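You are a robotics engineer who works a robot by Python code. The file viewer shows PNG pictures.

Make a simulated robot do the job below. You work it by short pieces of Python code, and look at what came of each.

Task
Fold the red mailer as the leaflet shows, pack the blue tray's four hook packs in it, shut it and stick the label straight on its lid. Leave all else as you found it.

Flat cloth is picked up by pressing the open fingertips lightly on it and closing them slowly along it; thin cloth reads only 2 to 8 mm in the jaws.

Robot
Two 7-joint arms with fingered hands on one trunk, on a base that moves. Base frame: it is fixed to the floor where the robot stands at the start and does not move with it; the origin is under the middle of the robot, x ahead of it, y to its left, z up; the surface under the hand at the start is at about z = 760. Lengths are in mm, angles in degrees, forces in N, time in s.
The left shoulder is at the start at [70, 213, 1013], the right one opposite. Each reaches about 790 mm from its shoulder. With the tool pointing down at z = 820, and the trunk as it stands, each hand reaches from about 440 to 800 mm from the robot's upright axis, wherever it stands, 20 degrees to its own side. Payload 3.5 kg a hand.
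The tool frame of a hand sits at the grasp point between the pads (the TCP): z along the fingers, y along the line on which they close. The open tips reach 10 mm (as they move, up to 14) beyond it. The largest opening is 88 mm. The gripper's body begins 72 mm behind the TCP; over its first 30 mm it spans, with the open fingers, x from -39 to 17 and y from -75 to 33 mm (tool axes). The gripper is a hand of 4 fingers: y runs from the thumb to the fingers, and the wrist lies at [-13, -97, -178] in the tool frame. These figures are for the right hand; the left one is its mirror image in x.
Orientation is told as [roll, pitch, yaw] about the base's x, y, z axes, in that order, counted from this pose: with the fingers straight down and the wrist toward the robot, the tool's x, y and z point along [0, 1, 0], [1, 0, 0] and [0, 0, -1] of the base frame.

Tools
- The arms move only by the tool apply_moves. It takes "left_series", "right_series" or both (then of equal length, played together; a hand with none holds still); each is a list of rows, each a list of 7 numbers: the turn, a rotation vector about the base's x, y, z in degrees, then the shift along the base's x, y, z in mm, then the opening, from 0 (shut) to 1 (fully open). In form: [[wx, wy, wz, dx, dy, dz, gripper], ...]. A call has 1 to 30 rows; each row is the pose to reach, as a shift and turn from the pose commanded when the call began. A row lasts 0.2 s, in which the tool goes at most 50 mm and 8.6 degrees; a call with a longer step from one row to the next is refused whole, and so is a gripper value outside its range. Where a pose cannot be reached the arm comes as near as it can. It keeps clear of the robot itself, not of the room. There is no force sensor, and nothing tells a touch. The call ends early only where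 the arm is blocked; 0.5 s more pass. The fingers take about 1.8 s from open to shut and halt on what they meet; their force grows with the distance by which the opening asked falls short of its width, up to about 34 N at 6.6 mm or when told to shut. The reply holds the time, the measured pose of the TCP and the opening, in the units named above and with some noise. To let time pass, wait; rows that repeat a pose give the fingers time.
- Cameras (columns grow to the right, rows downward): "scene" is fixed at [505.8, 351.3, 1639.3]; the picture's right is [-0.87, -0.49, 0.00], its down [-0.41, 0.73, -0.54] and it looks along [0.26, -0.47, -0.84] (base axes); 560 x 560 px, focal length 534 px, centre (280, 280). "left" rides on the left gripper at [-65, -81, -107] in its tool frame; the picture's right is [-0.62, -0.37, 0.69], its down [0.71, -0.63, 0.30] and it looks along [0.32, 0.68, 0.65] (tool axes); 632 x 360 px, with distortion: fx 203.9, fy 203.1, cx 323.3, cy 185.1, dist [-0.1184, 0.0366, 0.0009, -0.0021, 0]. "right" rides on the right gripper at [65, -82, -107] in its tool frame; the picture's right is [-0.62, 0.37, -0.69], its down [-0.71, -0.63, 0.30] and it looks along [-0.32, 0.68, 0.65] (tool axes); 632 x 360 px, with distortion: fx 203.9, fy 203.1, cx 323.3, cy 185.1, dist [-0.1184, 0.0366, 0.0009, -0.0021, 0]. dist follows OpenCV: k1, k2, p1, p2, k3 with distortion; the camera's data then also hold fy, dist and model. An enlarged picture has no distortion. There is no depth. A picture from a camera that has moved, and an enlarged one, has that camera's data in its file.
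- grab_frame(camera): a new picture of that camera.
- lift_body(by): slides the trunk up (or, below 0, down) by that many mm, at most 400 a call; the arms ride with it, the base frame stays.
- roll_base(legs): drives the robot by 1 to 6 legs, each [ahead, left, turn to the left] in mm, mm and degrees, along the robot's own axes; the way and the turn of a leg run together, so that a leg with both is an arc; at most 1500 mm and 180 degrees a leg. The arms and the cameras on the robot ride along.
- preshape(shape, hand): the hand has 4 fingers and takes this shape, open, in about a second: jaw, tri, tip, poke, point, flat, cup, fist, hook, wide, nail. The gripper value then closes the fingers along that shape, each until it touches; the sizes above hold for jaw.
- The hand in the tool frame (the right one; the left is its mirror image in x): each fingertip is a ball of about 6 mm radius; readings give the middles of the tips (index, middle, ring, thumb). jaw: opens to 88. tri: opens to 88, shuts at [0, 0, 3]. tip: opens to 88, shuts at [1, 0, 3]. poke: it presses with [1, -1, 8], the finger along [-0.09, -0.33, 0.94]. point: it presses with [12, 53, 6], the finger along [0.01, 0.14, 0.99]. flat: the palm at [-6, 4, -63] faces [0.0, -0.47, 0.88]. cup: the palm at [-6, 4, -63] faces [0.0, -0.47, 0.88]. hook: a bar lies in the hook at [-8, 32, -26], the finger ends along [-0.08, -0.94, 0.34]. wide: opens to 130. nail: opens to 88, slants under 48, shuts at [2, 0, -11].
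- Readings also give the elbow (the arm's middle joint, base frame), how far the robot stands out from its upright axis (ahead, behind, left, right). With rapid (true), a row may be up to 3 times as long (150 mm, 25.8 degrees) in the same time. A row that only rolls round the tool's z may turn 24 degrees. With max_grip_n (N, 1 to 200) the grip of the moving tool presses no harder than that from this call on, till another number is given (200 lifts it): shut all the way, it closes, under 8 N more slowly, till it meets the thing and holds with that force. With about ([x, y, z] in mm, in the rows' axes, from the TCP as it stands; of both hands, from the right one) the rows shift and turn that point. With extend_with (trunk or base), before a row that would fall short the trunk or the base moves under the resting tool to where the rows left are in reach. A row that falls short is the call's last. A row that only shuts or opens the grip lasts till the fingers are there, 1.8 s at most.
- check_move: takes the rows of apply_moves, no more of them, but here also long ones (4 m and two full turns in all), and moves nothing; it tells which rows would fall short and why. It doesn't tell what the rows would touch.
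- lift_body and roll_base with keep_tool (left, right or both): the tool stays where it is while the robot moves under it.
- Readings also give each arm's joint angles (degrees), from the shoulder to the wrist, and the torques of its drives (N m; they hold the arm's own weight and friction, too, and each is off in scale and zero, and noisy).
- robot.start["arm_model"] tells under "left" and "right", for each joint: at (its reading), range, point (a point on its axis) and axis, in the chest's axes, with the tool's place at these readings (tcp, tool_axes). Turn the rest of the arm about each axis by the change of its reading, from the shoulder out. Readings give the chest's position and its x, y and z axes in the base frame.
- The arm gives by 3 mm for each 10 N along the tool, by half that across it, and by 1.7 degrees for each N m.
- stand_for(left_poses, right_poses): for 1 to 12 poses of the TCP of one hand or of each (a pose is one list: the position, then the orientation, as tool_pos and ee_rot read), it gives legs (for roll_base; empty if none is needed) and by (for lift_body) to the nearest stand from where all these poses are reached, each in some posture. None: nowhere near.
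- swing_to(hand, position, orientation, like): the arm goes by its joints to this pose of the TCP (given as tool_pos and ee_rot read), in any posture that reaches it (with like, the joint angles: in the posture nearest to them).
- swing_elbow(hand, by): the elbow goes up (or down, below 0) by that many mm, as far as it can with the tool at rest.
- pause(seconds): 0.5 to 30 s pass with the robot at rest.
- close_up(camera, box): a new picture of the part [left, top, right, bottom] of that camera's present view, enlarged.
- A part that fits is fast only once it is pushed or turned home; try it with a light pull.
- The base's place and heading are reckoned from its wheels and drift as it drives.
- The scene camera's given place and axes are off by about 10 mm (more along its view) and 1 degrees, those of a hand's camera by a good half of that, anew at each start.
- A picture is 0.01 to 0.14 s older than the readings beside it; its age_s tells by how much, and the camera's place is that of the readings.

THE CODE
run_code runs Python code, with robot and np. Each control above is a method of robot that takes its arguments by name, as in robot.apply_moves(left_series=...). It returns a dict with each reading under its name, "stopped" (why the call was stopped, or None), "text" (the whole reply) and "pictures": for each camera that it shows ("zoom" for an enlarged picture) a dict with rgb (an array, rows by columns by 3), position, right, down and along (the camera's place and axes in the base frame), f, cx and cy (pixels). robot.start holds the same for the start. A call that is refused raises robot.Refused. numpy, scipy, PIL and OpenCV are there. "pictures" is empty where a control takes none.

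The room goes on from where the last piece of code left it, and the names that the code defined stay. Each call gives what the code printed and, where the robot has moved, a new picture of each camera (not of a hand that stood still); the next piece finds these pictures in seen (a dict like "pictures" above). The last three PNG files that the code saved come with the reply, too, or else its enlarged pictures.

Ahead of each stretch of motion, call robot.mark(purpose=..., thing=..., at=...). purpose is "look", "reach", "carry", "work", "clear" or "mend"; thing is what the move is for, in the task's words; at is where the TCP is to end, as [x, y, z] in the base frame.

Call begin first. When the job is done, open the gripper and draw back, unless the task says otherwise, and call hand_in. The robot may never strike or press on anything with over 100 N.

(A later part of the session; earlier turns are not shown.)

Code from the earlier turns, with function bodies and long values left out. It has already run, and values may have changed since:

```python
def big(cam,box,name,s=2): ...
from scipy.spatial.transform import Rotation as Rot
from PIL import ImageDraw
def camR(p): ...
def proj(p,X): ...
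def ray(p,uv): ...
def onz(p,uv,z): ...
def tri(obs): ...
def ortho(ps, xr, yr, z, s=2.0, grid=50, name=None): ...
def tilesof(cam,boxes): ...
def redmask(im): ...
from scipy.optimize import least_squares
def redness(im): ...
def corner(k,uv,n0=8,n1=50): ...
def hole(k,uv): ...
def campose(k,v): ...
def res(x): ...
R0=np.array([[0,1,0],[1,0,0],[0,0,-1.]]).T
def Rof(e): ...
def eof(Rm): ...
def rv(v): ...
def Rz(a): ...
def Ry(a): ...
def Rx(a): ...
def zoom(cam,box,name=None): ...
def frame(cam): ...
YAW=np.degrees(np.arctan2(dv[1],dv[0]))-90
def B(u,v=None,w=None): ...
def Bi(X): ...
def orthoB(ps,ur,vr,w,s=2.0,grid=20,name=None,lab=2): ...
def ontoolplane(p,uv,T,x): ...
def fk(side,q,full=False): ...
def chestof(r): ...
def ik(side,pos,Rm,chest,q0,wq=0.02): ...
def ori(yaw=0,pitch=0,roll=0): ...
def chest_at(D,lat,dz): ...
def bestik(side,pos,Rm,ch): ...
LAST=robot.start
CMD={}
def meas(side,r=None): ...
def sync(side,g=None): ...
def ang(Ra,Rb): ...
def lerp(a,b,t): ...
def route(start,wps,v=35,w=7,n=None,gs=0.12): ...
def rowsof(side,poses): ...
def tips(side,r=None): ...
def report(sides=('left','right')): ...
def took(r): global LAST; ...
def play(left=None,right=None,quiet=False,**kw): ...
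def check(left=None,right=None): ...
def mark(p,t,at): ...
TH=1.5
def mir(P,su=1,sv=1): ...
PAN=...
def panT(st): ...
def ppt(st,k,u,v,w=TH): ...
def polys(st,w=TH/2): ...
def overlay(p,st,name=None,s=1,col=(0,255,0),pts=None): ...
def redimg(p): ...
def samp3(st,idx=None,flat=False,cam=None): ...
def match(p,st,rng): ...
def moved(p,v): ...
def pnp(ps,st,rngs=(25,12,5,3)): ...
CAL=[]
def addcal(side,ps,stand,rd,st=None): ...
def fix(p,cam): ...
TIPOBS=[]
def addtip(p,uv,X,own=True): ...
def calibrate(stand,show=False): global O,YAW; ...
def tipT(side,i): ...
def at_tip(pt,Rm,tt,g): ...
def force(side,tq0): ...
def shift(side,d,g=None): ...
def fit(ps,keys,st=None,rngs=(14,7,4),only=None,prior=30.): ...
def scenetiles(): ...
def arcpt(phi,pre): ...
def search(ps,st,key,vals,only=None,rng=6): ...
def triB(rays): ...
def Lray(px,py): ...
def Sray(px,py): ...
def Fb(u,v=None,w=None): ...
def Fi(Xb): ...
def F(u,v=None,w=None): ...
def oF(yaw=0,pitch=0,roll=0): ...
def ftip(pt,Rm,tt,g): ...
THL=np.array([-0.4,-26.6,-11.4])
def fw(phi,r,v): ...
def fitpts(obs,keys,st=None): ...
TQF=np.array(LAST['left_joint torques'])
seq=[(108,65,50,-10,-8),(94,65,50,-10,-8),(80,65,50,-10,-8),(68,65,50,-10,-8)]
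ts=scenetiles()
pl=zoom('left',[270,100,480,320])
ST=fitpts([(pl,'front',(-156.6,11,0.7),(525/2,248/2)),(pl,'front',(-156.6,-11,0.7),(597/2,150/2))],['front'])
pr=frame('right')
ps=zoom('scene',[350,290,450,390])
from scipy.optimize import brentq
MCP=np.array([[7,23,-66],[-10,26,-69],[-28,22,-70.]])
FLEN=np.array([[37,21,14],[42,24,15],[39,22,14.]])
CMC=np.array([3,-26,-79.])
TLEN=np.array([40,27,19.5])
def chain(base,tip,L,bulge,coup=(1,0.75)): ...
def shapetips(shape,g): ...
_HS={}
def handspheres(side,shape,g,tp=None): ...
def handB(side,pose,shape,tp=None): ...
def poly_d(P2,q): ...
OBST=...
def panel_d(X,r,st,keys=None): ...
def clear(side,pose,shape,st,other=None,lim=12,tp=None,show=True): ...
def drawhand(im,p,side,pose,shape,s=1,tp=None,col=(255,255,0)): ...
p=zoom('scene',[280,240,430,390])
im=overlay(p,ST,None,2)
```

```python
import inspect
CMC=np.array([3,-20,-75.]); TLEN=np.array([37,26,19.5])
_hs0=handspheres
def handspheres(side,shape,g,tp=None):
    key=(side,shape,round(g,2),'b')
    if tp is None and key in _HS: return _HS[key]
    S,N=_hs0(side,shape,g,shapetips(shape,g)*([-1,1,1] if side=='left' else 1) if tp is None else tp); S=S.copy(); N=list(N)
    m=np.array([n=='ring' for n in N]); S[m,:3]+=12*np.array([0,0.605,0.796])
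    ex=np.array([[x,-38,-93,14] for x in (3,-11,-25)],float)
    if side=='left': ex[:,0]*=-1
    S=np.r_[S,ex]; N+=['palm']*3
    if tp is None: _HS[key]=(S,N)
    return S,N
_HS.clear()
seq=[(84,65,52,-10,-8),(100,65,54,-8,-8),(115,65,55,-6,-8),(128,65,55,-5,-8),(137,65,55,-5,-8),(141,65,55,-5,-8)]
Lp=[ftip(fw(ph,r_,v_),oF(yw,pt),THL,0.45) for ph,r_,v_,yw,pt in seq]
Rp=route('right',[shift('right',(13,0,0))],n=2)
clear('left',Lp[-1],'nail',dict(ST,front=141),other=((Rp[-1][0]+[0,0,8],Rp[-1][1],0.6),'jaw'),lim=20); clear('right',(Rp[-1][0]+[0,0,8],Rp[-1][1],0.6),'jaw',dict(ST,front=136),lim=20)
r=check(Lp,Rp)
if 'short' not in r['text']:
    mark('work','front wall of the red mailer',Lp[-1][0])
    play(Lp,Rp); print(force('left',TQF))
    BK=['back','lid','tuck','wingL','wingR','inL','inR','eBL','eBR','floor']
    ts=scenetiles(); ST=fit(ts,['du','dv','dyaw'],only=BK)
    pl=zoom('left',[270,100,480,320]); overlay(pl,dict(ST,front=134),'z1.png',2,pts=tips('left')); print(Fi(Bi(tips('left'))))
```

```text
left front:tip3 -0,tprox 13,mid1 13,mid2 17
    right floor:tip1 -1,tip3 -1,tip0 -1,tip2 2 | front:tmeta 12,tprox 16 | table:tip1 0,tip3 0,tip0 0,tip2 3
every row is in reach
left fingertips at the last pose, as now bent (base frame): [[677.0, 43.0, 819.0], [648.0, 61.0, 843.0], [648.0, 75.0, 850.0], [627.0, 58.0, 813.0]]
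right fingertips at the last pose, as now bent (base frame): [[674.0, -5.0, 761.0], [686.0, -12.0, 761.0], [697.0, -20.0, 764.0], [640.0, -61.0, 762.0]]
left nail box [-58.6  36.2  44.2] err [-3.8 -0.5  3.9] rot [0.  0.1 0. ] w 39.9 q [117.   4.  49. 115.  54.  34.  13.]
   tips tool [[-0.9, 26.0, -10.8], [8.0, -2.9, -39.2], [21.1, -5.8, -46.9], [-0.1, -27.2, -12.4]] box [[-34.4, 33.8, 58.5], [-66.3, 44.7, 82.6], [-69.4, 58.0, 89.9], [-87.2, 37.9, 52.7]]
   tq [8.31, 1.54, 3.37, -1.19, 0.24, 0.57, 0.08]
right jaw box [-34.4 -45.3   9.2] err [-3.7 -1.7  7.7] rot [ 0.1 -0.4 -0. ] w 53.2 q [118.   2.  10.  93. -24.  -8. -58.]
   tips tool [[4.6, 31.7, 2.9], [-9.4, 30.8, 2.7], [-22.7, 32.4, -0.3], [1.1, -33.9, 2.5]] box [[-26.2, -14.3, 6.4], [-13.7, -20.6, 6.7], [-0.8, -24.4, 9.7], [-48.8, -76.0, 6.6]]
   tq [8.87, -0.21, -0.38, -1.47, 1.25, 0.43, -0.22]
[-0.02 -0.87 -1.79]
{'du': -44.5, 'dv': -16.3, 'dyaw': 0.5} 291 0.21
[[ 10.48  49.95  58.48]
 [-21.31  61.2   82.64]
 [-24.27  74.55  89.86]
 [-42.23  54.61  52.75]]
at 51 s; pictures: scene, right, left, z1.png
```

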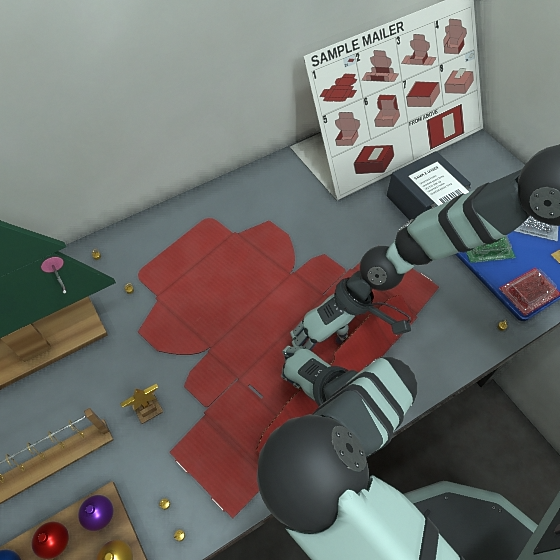

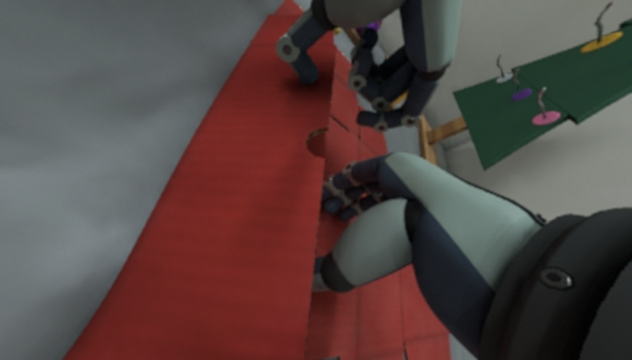

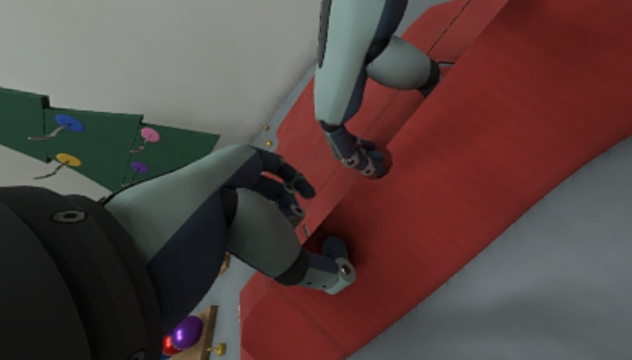

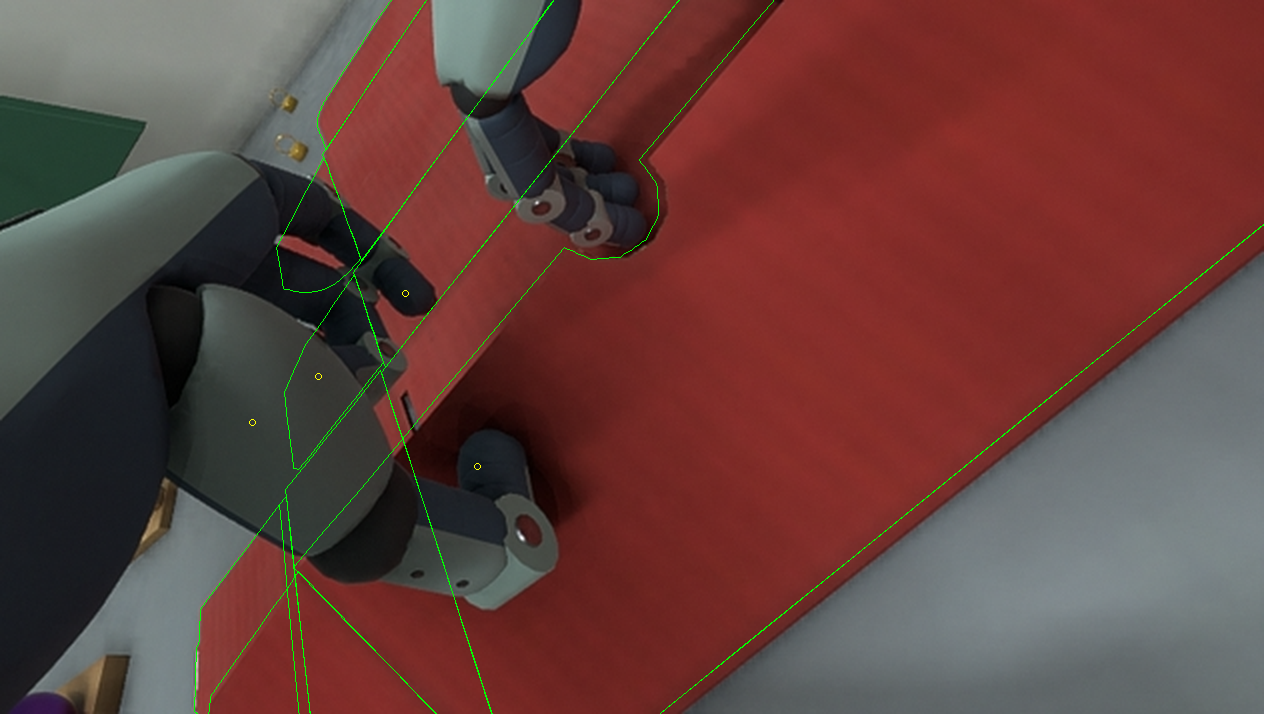

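```python
seq=[(130,65,55,-5,-8),(114,66,54,-7,-8),(98,67,52,-9,-7),(84,70,50,-10,-6),(72,74,48,-10,-5)]
Lp=[ftip(fw(ph,r_,v_),oF(yw,pt),THL,0.45) for ph,r_,v_,yw,pt in seq]
mark('clear','front wall of the red mailer',Lp[-1][0])
play(Lp)
took(robot.preshape(shape='jaw',hand='left')); CMD['left']=CMD['left'][:2]+(1.0,); report(['left'])
ST=fit(scenetiles(),['du','dv','dyaw'],only=BK)
pl=zoom('left',[270,100,480,320]); overlay(pl,dict(ST,front=90),'z1.png',2,pts=tips('left'))
```

```text
left nail box [-129.1   27.4   60.2] err [-2.4  0.8  0.6] rot [-0.3 -0.   0.1] w 39.8 q [122.   3.  54. 129.  60.  34.  23.]
   tips tool [[-0.9, 26.0, -10.8], [8.0, -2.9, -39.2], [21.1, -5.8, -46.9], [-0.1, -25.7, -11.7]] box [[-104.6, 22.5, 73.3], [-134.0, 36.5, 99.0], [-135.4, 50.0, 106.3], [-155.4, 31.6, 69.6]]
   tq [7.92, 1.72, 4.16, -0.55, 0.35, 0.34, 0.13]
left jaw box [-128.8   27.3   62.2] err [-2.1  0.7  2.6] rot [-0.3 -0.1  0.4] w 78.8 q [122.   3.  54. 129.  60.  33.  23.]
   tips tool [[-3.8, 54.7, -0.3], [9.7, 36.5, 3.8], [23.3, 37.7, 2.0], [-0.8, -49.6, 0.9]] box [[-75.6, 15.0, 67.4], [-91.0, 31.1, 61.6], [-87.8, 44.4, 63.4], [-177.6, 34.3, 56.9]]
   tq [7.56, 0.71, 3.95, -0.66, 0.12, 0.19, 0.07]
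{'du': -43.6, 'dv': -16.1, 'dyaw': 0.4} 308 0.28
at 54 s; pictures: scene, left, z1.png
```

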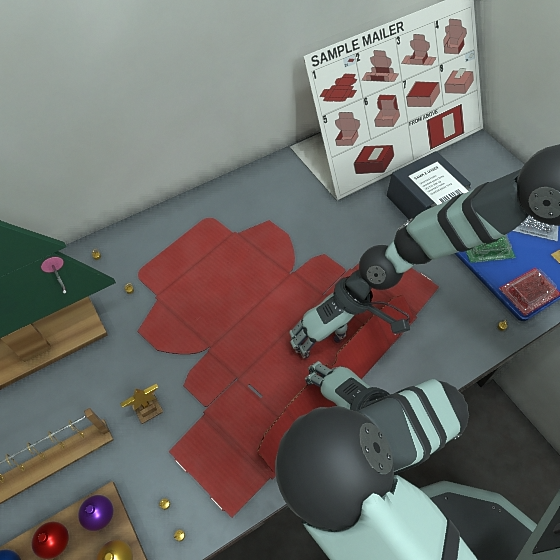

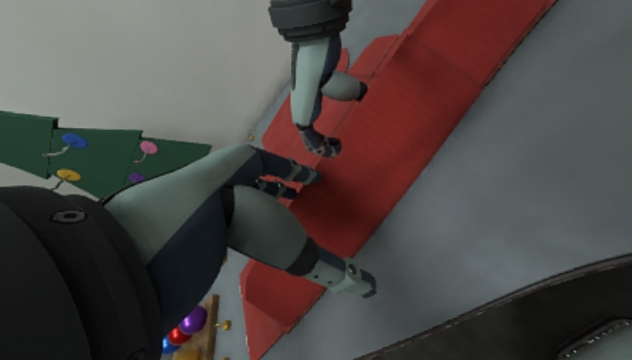

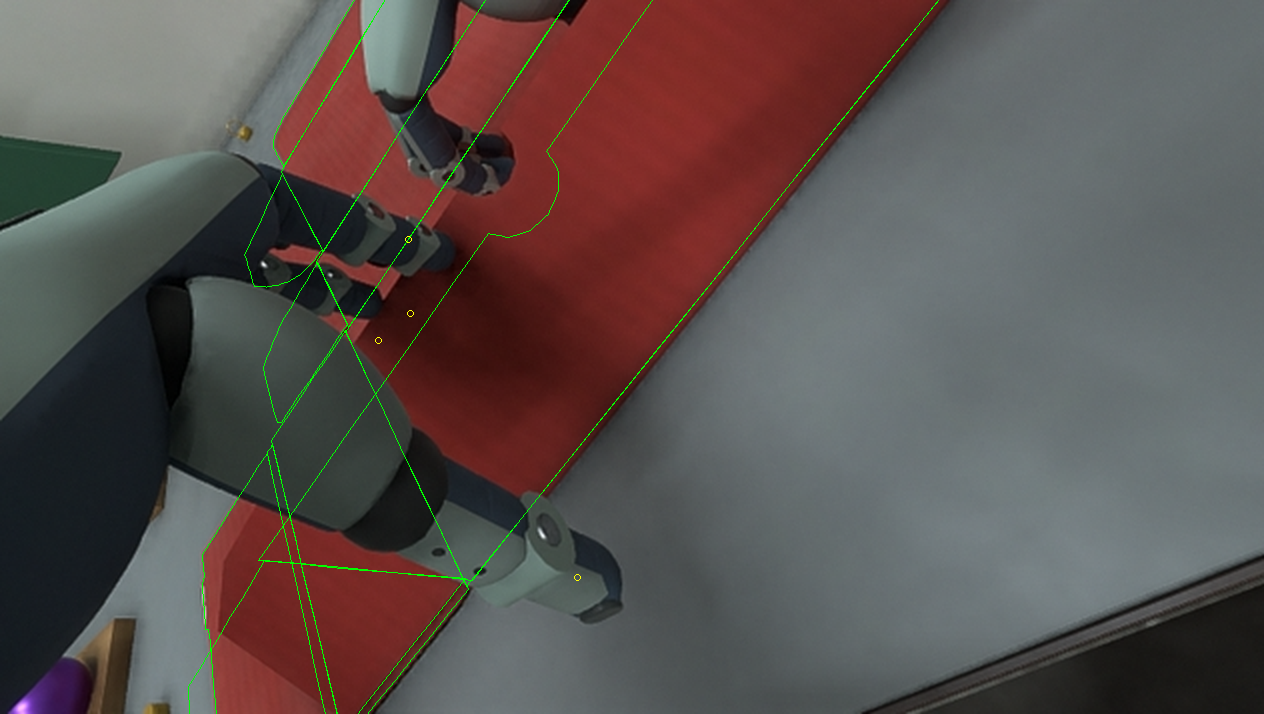

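```python
Lp=route('left',[(F(-105,42,82),oF(-10,-4),1.0),(F(-108,32,100),oF(-8,-2),1.0),(F(-80,0,98),oF(-5,0),1.0)],v=20)
mark('mend','front wall of the red mailer',Lp[-1][0])
clear('left',Lp[-1],'jaw',dict(ST,front=90),other=(meas('right')+(0.6,),'jaw'),lim=25)
r=check(Lp)
if 'short' not in r['text']:
    play(Lp)
    ST=fit(scenetiles(),['du','dv','dyaw'],only=BK)
    pl=zoom('left',[270,100,480,320]); overlay(pl,dict(ST,front=90),'z1.png',2,pts=tips('left'))
    pr=frame('right'); overlay(pr,dict(ST,front=90),'z2.png',2)
```

```text
left other:tip0 23
every row is in reach
left fingertips at the last pose, as now bent (base frame): [[617.0, -5.0, 859.0], [638.0, 4.0, 862.0], [631.0, 21.0, 862.0], [527.0, 29.0, 861.0]]
left jaw box [-125.4  -16.7   99.6] err [-1.8 -0.1  1.6] rot [ 0.1 -0.1 -0.3] w 82.8 q [127.  -2.  62. 120.  63.  15.  24.]
   tips tool [[-5.4, 49.2, 2.2], [9.0, 50.1, 3.8], [22.9, 50.4, 0.9], [-0.8, -49.6, 0.9]] box [[-76.8, -26.3, 97.5], [-74.7, -12.1, 95.9], [-73.2, 1.7, 98.8], [-174.8, -13.2, 98.6]]
   tq [7.35, 1.87, 4.48, -1.23, 0.33, 0.4, 0.14]
{'du': -43.5, 'dv': -16.1, 'dyaw': 0.4} 336 0.2
at 56 s; pictures: scene, left, z1.png, z2.png
```

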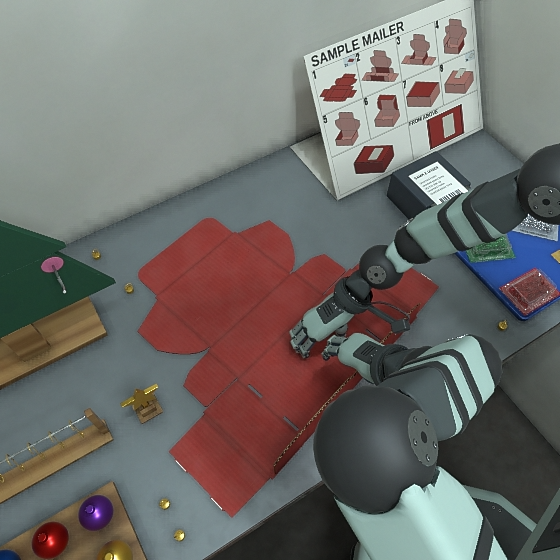

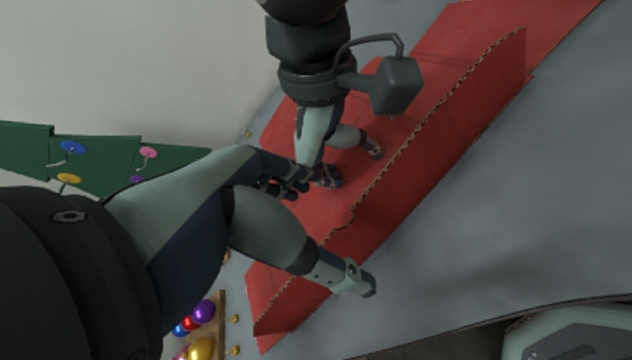

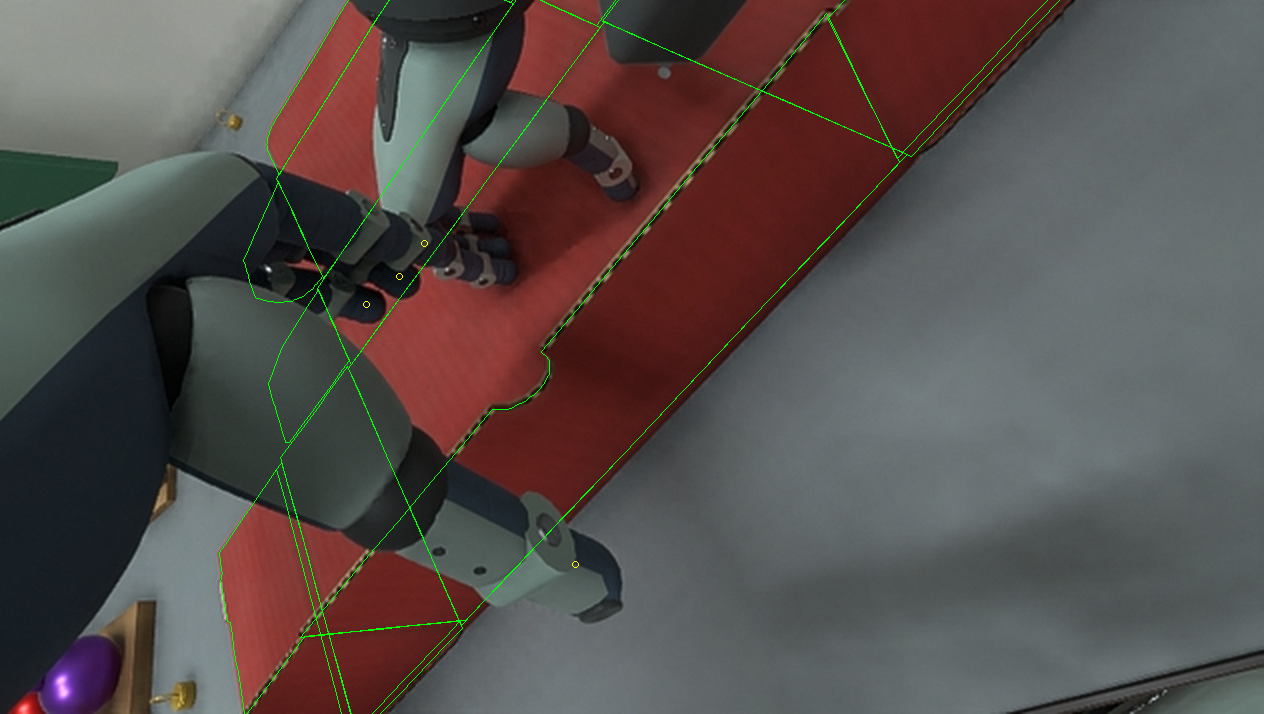

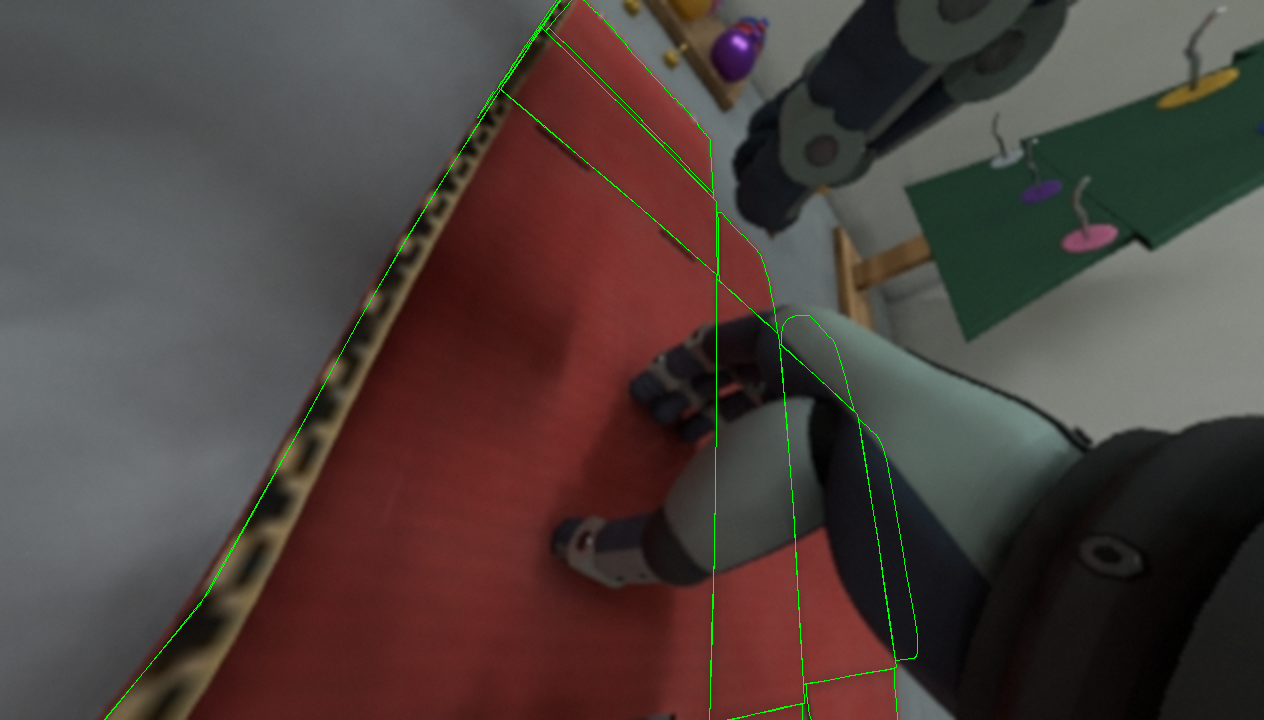

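```python
ST['front']=90.5
def backpose(phi,r,v,gam,dl,g,off=7.5,st=None):
    a=np.radians(phi); er=np.array([np.cos(a),0,np.sin(a)]); n=np.array([-np.sin(a),0,np.cos(a)])
    ah=np.radians(phi+dl); erh=np.array([np.cos(ah),0,np.sin(ah)]); nh=np.array([-np.sin(ah),0,np.cos(ah)])
    z=np.cos(np.radians(gam))*np.array([0,1,0])+np.sin(np.radians(gam))*erh; y=-nh; x=np.cross(y,z)
    Rm=Rz(YAW+ST['dyaw'])@np.c_[x,y,z]
    return ftip(np.array([78.5,v,0.75])+r*er-off*n,Rm,shapetips('jaw',g)[1],g)
BSEQ=[(8,135,-135,35,-8,1.0),(18,130,-130,30,-6,0.85),(32,122,-126,20,-3,0.7),(46,114,-124,10,0,0.55),(60,108,-123,0,0,0.45),(75,103,-122,-11,-2,0.4),(90,100,-122,-22,-5,0.4),(103,98,-122,-30,-8,0.4),(115,97,-122,-36,-12,0.4),(126,96,-122,-40,-16,0.4),(137,95,-122,-43,-20,0.4)]
ch=chestof(LAST); q=np.array([110,10,20,50,20,-40,100.])
for s in BSEQ:
    P=backpose(*s); q,e=ik('right',P[0],P[1],ch,q); print(s[0],np.round(q),round(e,1),'wrist',Bi(P[0]+P[1]@np.array([-13,-97,-178])).round())
    clear('right',P,'jaw',dict(ST,back=s[0]),lim=8)
res_=[]
for yw in (-35,-45,-55,-65,-75):
  for u_ in (-20,-30,-40,-50):
    for g in (0.1,0.4):
      for rl in (0,12):
        P=(F(u_,0,10),oF(yw,0,0) if rl==0 else Rz(YAW+ST['dyaw'])@Ry(-rl)@Rz(yw)@R0,g); X,r_,N=handB('left',P,'jaw')
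        fc=panel_d(X,r_,ST,['front'])['front'].min()
        Xf=Fi(X); a=min(np.degrees(np.arctan2(Xf[:,2],Xf[:,0]-78.5)-np.arcsin(r_/np.hypot(Xf[:,2],Xf[:,0]-78.5))))
        res_.append((round(a,1),yw,u_,g,rl,round(fc,1)))
print(sorted([x for x in res_ if x[5]>4])[::-1][:14])
```

```text
8 [ 86.  24.  49.  38.  -7. -41.  99.] 0.0 wrist [  64. -297.  159.]
    right wingR:mid2 -7,mid0 -7,tip2 -5,tip0 -2 | table:mid1 1,prox1 3,tip1 4,tip2 6
18 [ 88.  30.  47.  50. -16. -32.  90.] 0.0 wrist [  42. -301.  152.]
    right wingR:mid0 -7,prox0 -6,mid2 -4,tip2 -1
32 [ 89.  33.  44.  56. -27. -29.  75.] 0.0 wrist [  22. -311.  144.]
    right eBR:prox2 7 | wingR:prox0 -1,tip2 -0,mid0 -0,tip0 1
46 [ 90.  35.  39.  60. -37. -27.  59.] 0.0 wrist [   5. -318.  140.]
    right wingR:tip0 -0,tip2 1,tip1 1,prox0 3
60 [ 95.  36.  32.  67. -41. -23.  43.] 0.0 wrist [ -11. -320.  148.]
    right wingR:tip0 0,tip2 1,tip1 1,prox0 4
75 [103.  37.  23.  78. -43. -17.  25.] 0.0 wrist [ -35. -317.  163.]
    right wingR:tip2 0,tip1 1,tip0 1,prox0 4
90 [112.  37.  15.  91. -42.  -8.   6.] 0.0 wrist [ -70. -308.  175.]
    right lid:tip0 7 | eBR:tip2 8 | wingR:tip2 -0,palm 0,tip1 1,tip0 1
103 [116.  37.  10. 101. -44.   2. -11.] 0.0 wrist [-106. -298.  174.]
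    right lid:tip0 6 | eBR:tip2 7 | wingR:palm -5,tip2 -1,tip1 1,tip0 2
115 [117.  38.   8. 108. -47.  11. -26.] 0.0 wrist [-138. -288.  165.]
    right lid:tip0 5 | eBR:tip2 7 | wingR:palm -7,tip2 -1,tip1 1,tip0 3
126 [113.  40.   7. 113. -53.  17. -40.] 0.0 wrist [-166. -280.  148.]
    right lid:tip0 5 | eBR:tip2 7 | wingR:palm -8,tip2 -1,tip1 1,tip0 3
137 [106.  41.   9. 115. -61.  20. -56.] 0.0 wrist [-190. -274.  124.]
    right lid:tip0 5 | eBR:tip2 6 | wingR:palm -10,tmeta -3,tip2 -1,tip1 1
[(np.float64(127.5), -45, -20, 0.4, 12, np.float64(4.3)), (np.float64(127.5), -45, -20, 0.1, 12, np.float64(4.3)), (np.float64(127.0), -55, -20, 0.4, 12, np.float64(7.8)), (np.float64(127.0), -55, -20, 0.1, 12, np.float64(7.8)), (np.float64(125.6), -65, -30, 0.4, 12, np.float64(6.1)), (np.float64(125.6), -65, -30, 0.1, 12, np.float64(6.1)), (np.float64(125.5), -35, -30, 0.4, 0, np.float64(8.5)), (np.float64(125.5), -35, -30, 0.1, 0, np.float64(12.6)), (np.float64(125.0), -45, -40, 0.1, 0, np.float64(4.7)), (np.float64(123.6), -65, -20, 0.4, 12, np.float64(12.4)), (np.float64(123.6), -65, -20, 0.1, 12, np.float64(12.4)), (np.float64(123.3), -35, -20, 0.4, 0, np.float64(18.5)), (np.float64(123.3), -35, -20, 0.1, 0, np.float64(20.0)), (np.float64(123.1), -45, -30, 0.4, 0, np.float64(11.9))]
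at 56 s; pictures: none, as the robot has not moved
```

```python
def panT(st):
    T={'floor':(Rz(st['dyaw'])@Ry(st.get('pitch',0.))@Rx(st.get('roll',0.)),np.array([st['du'],st['dv'],st.get('dw',0.)]))}
    for k,(par,h,ax,_) in PAN.items():
        if par is None: continue
        Rp,tp=T[par]; Rl=rv(np.array([ax[0],ax[1],0.])*st[k]); hp=np.array([h[0],h[1],TH/2])
        T[k]=(Rp@Rl,tp+Rp@(hp-Rl@hp))
    return T
ST.update(pitch=0.,roll=0.,dw=0.)
Pc=backpose(0,140,-135,35,0,1.0); Pw=(Pc[0]-75*Pc[1][:,2]+[0,0,50],Pc[1],1.0); print(Bi(Pw[0]))
Rp=route('right',[shift('right',(8,-5,30),0.7),(F(50,-110,95),oF(40,5),0.9),(F(110,-170,120),oF(-15,20),1.0),(F(150,-195,120),oF(-70,45),1.0),Pw],v=40,w=8.3)
print(len(Rp))
Lp=route('left',[(F(-79,-2,90),oF(-2,0),0.9),(F(-78.5,-2,50),oF(0,0),0.35)],n=10)
for P in Rp[::3]+[Rp[-1]]: clear('right',P,'jaw',ST,lim=25)
check(Lp,Rp)
```

```text
[ 138.8  -219.19   93.25]
27
    right floor:tip1 23,tip0 24,tip3 24 | table:tip1 25
    right 
    right 
    right 
    right 
    right 
    right 
    right 
    right 
    right 
right hand would fall short: row 19, 26 (row 19: the arm is stretched; short by 7.0 mm and 6.0 degrees; another posture of the arm reaches the last pose; with extend_with the robot looks for a place from which the rows are in reach)
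left fingertips at the last pose, as now bent (base frame): [[623.0, -3.0, 812.0], [627.0, 10.0, 811.0], [631.0, 23.0, 813.0], [527.0, 23.0, 813.0]]
right fingertips at the last pose, as now bent (base frame): [[792.0, -244.0, 824.0], [782.0, -234.0, 823.0], [770.0, -225.0, 823.0], [788.0, -241.0, 889.0]]
at 56 s; pictures: scene
```

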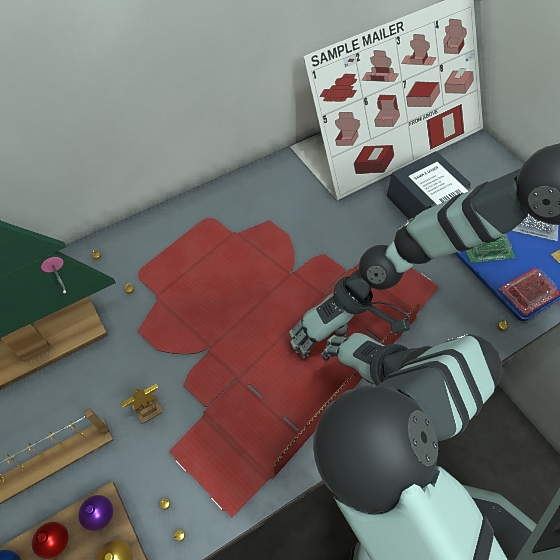

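```python
WR={'right':np.array([-13,-97,-178.]),'left':np.array([13,-97,-178.])}
def wroute(side,start,wps,v=40,w=8.3,n=None,about=None):
    a=WR[side] if about is None else about
    cv=lambda P:(P[0]+P[1]@a,P[1],P[2])
    s=CMD[start] if isinstance(start,str) else start
    while True:
        out=route(cv(s),[cv(P) for P in wps],v=v,w=w,n=n); out=[(P[0]-P[1]@a,P[1],P[2]) for P in out]
        if max(np.linalg.norm(p[0]-q[0]) for p,q in zip([s]+out,out))<48: return out
        n=len(out)+1
Pw=(Pc[0]-70*Pc[1][:,2]+[0,0,30],Pc[1],1.0)
P1=(F(25,-55,60),oF(50,0),0.7)
rr=Rot.from_matrix(Pw[1]@P1[1].T).as_rotvec(degrees=True); print(rr,np.linalg.norm(rr))
Rp=route('right',[shift('right',(1,0,22),0.6),P1],v=30,w=8.3); Rp+=wroute('right',P1,[Pw])
print(len(Rp))
for P in Rp[::3]+[Rp[-1]]: clear('right',P,'jaw',ST,other=(Lp[-1],'jaw'),lim=25)
ramp=dict(ST,pitch=29.,dw=96.,du=ST['du']+3,back=10.,lid=9.,tuck=6.)
print(ppt(ramp,'tuck',383,0),ppt(ramp,'front',-128,0),ppt(ramp,'wingR',218,-135,0))
clear('right',Pw,'jaw',ramp,lim=40)
r=check(Lp,Rp)
```

```text
[  95.44   80.48 -124.72] 176.46502721078485
25
    right floor:tip1 16,tip3 16,tip0 16,tip2 19 | table:tip1 17,tip3 17,tip0 17,tip2 20
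    right 
    right 
    right 
    right 
    right back:tip2 24 | eBR:tip2 24
    right eBR:tip2 23 | table:tip2 24
    right eBR:mid1 20,tip2 20,tip1 22,prox1 23 | table:mid1 21,tip2 22,prox1 23,tip1 23
    right table:mid1 12,prox1 14,tip1 15,tip2 17
    right table:mid1 12,prox1 14,tip1 15,tip2 17
[326.28 -13.67   2.1 ] [-83.77 -16.37 177.43] [ 163.57 -149.74   21.71]
    right eBR:mid2 19,prox2 20,tip2 25,mid1 38 | wingR:tip1 25,tip0 26,tip2 29,mid1 39 | inR:palm 34 | table:mid1 12,prox1 14,tip1 15,tip2 17
right hand would fall short: row 24 (row 24: the arm is stretched; short by 16.0 mm and 286.0 degrees; another posture of the arm reaches the last pose; with extend_with the robot looks for a place from which the rows are in reach)
left fingertips at the last pose, as now bent (base frame): [[623.0, -3.0, 812.0], [627.0, 10.0, 811.0], [631.0, 23.0, 813.0], [527.0, 23.0, 813.0]]
right fingertips at the last pose, as now bent (base frame): [[795.0, -241.0, 804.0], [786.0, -230.0, 803.0], [774.0, -222.0, 803.0], [791.0, -237.0, 869.0]]
at 56 s; pictures: scene
```

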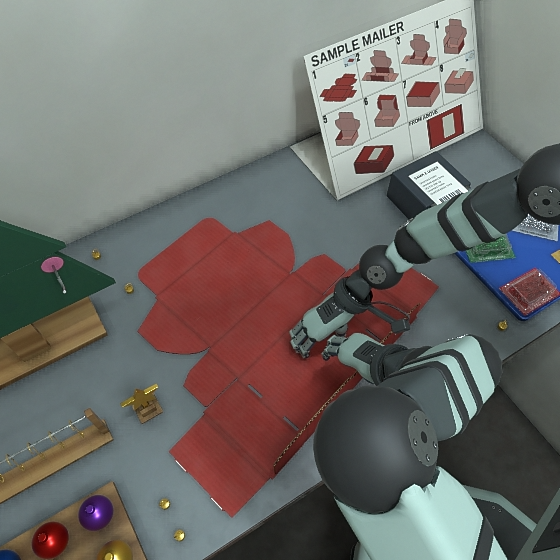

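```python
def rowsof(side,poses):
    p0,R_,_=CMD[side]; out=[]; prev=np.zeros(3)
    for q in poses:
        r=Rot.from_matrix(q[1]@R_.T).as_rotvec(degrees=True); n=np.linalg.norm(r)
        if n>90:
            r2=r*(n-360)/n
            if np.linalg.norm(r2-prev)<np.linalg.norm(r-prev): r=r2
        prev=r; out.append([float(x) for x in list(r)+list(q[0]-p0)+[float(np.clip(q[2],0,1))]])
    return out
Lp=route('left',[(F(-79,-2,90),oF(-2,0),0.9),(F(-78.5,-2,50),oF(0,0),0.35)],n=9)
Lp+=route(Lp[-1],[(None,None,0.0)],n=5)
r=check(Lp,Rp)
if 'short' not in r['text']:
    mark('reach','front wall and lid of the red mailer',Pw[0])
    play(Lp,Rp,max_grip_n=12)
    ST=fit(scenetiles(),['du','dv','dyaw'],only=BK)
    overlay(frame('right'),ST,'z1.png',2,pts=tips('right'))
```

```text
every row is in reach
left fingertips at the last pose, as now bent (base frame): [[623.0, -3.0, 812.0], [627.0, 10.0, 811.0], [631.0, 23.0, 813.0], [527.0, 23.0, 813.0]]
right fingertips at the last pose, as now bent (base frame): [[795.0, -241.0, 804.0], [786.0, -230.0, 803.0], [774.0, -222.0, 803.0], [791.0, -237.0, 869.0]]
left jaw box [-123.8  -18.1   50.9] err [-1.8  0.5  0.9] rot [-0.1  0.1 -0. ] w 0.0 q [121.  -8.  57. 116.  64.  19.  32.]
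   tips tool [[-2.9, 2.2, 3.2], [8.8, 1.6, 3.7], [24.1, 0.5, 0.8], [-0.5, -8.1, 1.9]] box [[-121.6, -21.0, 47.7], [-122.3, -9.3, 47.2], [-123.5, 6.0, 50.1], [-131.9, -18.7, 49.0]]
   tq [8.21, 3.0, 4.18, -1.27, 0.57, 0.26, 0.15]
right jaw box [ 140.2 -216.6   74.4] err [-1.4 -1.5  1.2] rot [-0.1  0.2 -0.1] w 81.4 q [ 93.  39.  52.  57.   2. -37.  88.]
   tips tool [[5.0, 49.2, 1.2], [-8.7, 50.1, 3.7], [-22.9, 50.8, -0.2], [-0.5, -50.3, 0.5]] box [[144.9, -218.5, 25.2], [135.1, -208.7, 24.3], [121.2, -203.8, 23.6], [140.2, -215.8, 124.7]]
   tq [15.54, -1.05, 5.41, -2.24, -1.08, -0.04, 0.08]
{'du': -46.3, 'dv': -12.9, 'dyaw': 2.0} 371 0.21
at 66 s; pictures: scene, right, left, z1.png
```

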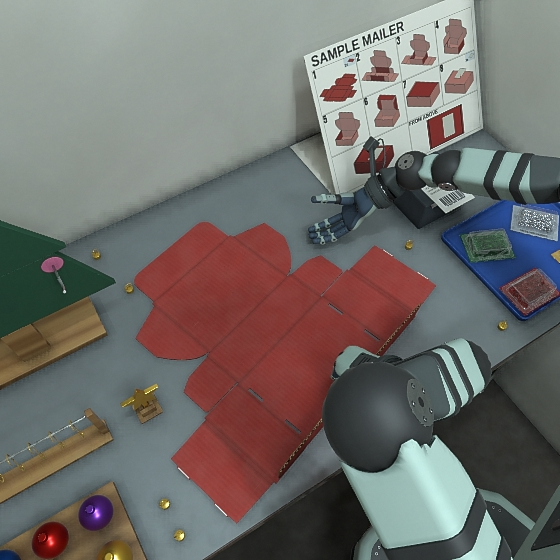

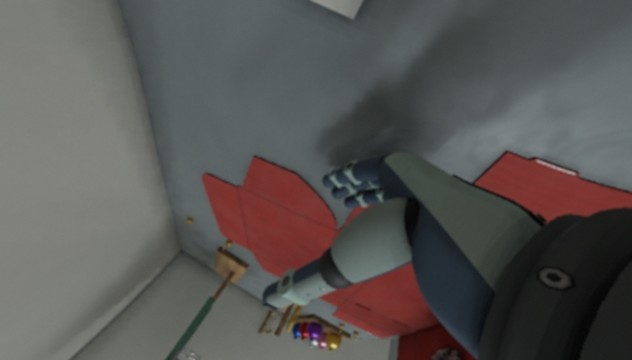

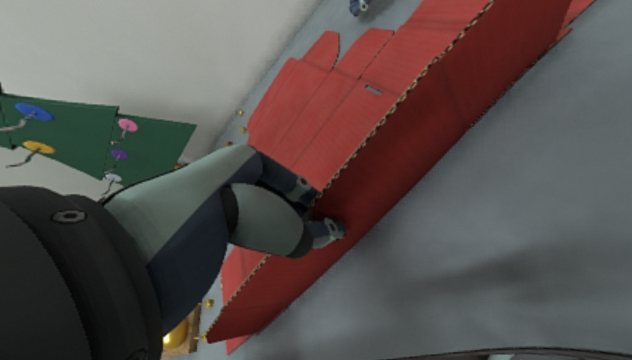

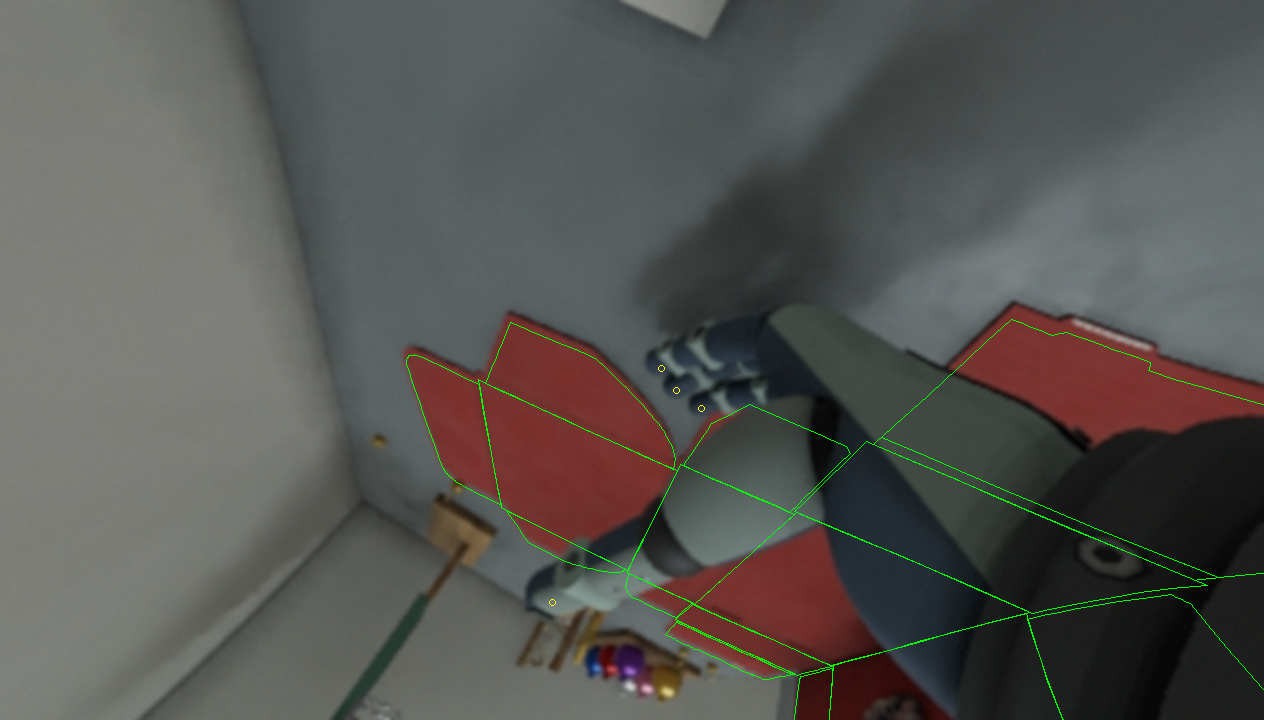

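```python
TR3=tilesof('right',[[190,140,300,230],[230,200,350,300],[300,280,420,350],[460,140,632,220]])
addcal('right',TR3,1,LAST)
for c in CAL:
    p,R_=c['tool']; print(c['side'],(c['raw']['position']-p)@R_,(camR(c['raw'])@R_).ravel().round(3))
for i in range(3):
    f_=robot.grab_frame(camera='right'); print(f_['pictures']['right']['position'],f_.get('right_tool_pos'),f_['pictures']['right']['along'].round(4))
print([ (o['side'],) for o in TIPOBS][:1])
```

```text
right 1 [-1.59  5.07  1.08  0.17 -0.02  0.03] 218 0.21
left [ -65.25  -80.97 -108.63] [-0.62 -0.36  0.69  0.71 -0.63  0.31  0.33  0.68  0.65]
right [  64.79  -80.29 -107.35] [-0.62  0.37 -0.7  -0.72 -0.63  0.3  -0.33  0.69  0.65]
left [ -65.15  -81.84 -107.33] [-0.62 -0.37  0.69  0.71 -0.63  0.31  0.32  0.68  0.65]
right [  64.34  -80.64 -105.38] [-0.62  0.37 -0.69 -0.71 -0.63  0.31 -0.32  0.69  0.65]
left [ -65.39  -80.92 -107.47] [-0.62 -0.37  0.69  0.71 -0.63  0.3   0.33  0.69  0.65]
right [  63.8   -82.77 -106.03] [-0.62  0.37 -0.69 -0.71 -0.63  0.3  -0.32  0.69  0.65]
right [  66.23  -80.89 -106.73] [-0.62  0.37 -0.69 -0.71 -0.63  0.3  -0.33  0.68  0.65]
[ 756.3 -360.2  918. ] None [ 0.26  0.68 -0.69]
[ 756.3 -360.2  918. ] None [ 0.26  0.68 -0.69]
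[ 756.3 -360.2  918. ] None [ 0.26  0.68 -0.69]
[('left',)]
at 73 s; pictures: 303_zoom.png, 304_zoom.png, 305_zoom.png
```

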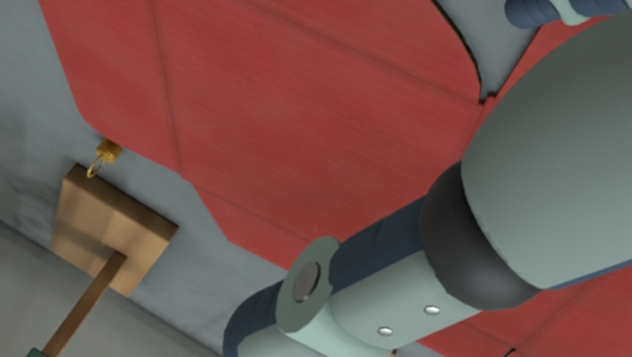

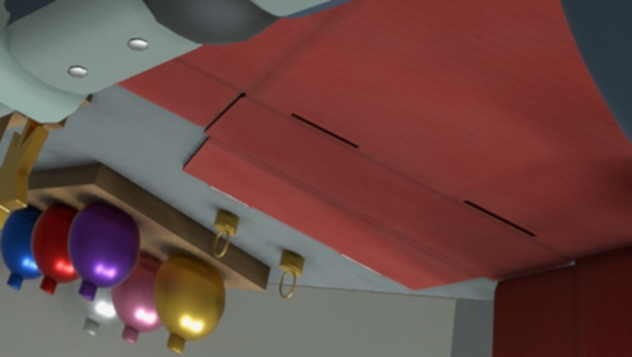

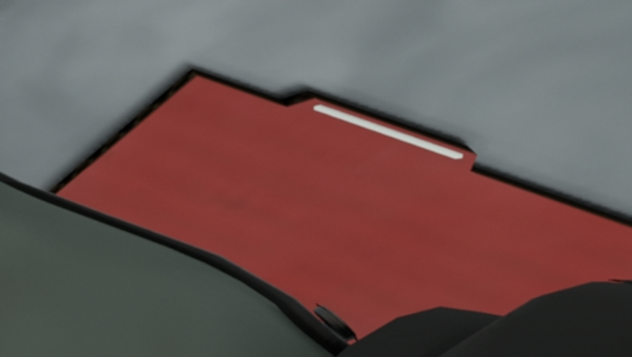

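```python
ZKNOWN=[762,1.0]; calibrate(1,True)
ST=fit(scenetiles(),['du','dv','dyaw'],only=BK)
FLAT=dict(ST); LPIN=CMD['left']
Lp=route('left',[shift('left',(2,0,25)),shift('left',(10,0,80)),shift('left',(26,0,135))],v=22)
r=check(Lp)
if 'short' not in r['text']:
    mark('work','red mailer',Lp[-1][0]); play(Lp)
    g=dict(ST,pitch=27.,dw=94.,du=ST['du']-6,back=9.,lid=8.,tuck=5.)
    overlay(frame('scene'),g,'z1.png',2); overlay(frame('right'),g,'z2.png',2,pts=tips('right'))
```

```text
cal cost 20.0 L [ 0.23  2.75 -0.77 -0.05  0.12 -0.1 ] R [ 4.34 -2.71  2.83  0.54  0.06  0.05] O [701.28   2.03 762.85] YAW -12.73
[[ 0.25  1.14  0.75  0.54  0.42  0.34]
 [-0.25 -1.14  2.09 -1.06  0.06 -0.07]
 [-0.24  1.44  0.07 -0.03 -0.14 -0.24]
 [ 0.62 -1.05  1.76  0.44 -0.36  0.11]
 [-1.6   1.32 -0.66  0.05 -0.06  0.13]
 [-0.15  0.08 -0.46 -0.57 -0.28 -0.2 ]
 [ 1.   -4.12 -1.48 -1.13 -0.03 -0.37]] [[-0.52  0.88 -0.25]
 [-0.17  1.13 -0.05]
 [ 0.32 -0.01 -0.04]
 [ 0.11 -0.76 -0.22]
 [ 1.4   0.84 -0.09]
 [-0.15 -1.58  0.07]
 [ 0.49  0.31 -0.05]
 [-0.27 -1.26  0.21]]
{'du': -46.2, 'dv': -12.3, 'dyaw': 2.8} 373 0.22
every row is in reach
left fingertips at the last pose, as now bent (base frame): [[602.0, 2.0, 946.0], [605.0, 15.0, 945.0], [607.0, 29.0, 949.0], [593.0, 8.0, 947.0]]
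left jaw box [-98.7 -20.2 187.6] err [-2.2 -2.2  3.1] rot [-0.2  0.2 -0. ] w 0.0 q [136.   2.  68. 112.  67.  -0.  19.]
   tips tool [[-4.5, 3.1, 2.7], [9.2, 1.8, 3.9], [23.7, 1.5, -0.6], [-0.1, -7.2, 1.4]] box [[-95.5, -24.7, 185.0], [-96.9, -11.0, 183.7], [-97.3, 3.6, 188.2], [-105.9, -20.3, 186.3]]
   tq [7.29, 2.76, 4.23, -2.01, 0.46, 0.5, 0.13]
at 82 s; pictures: scene, left, z1.png, z2.png
```

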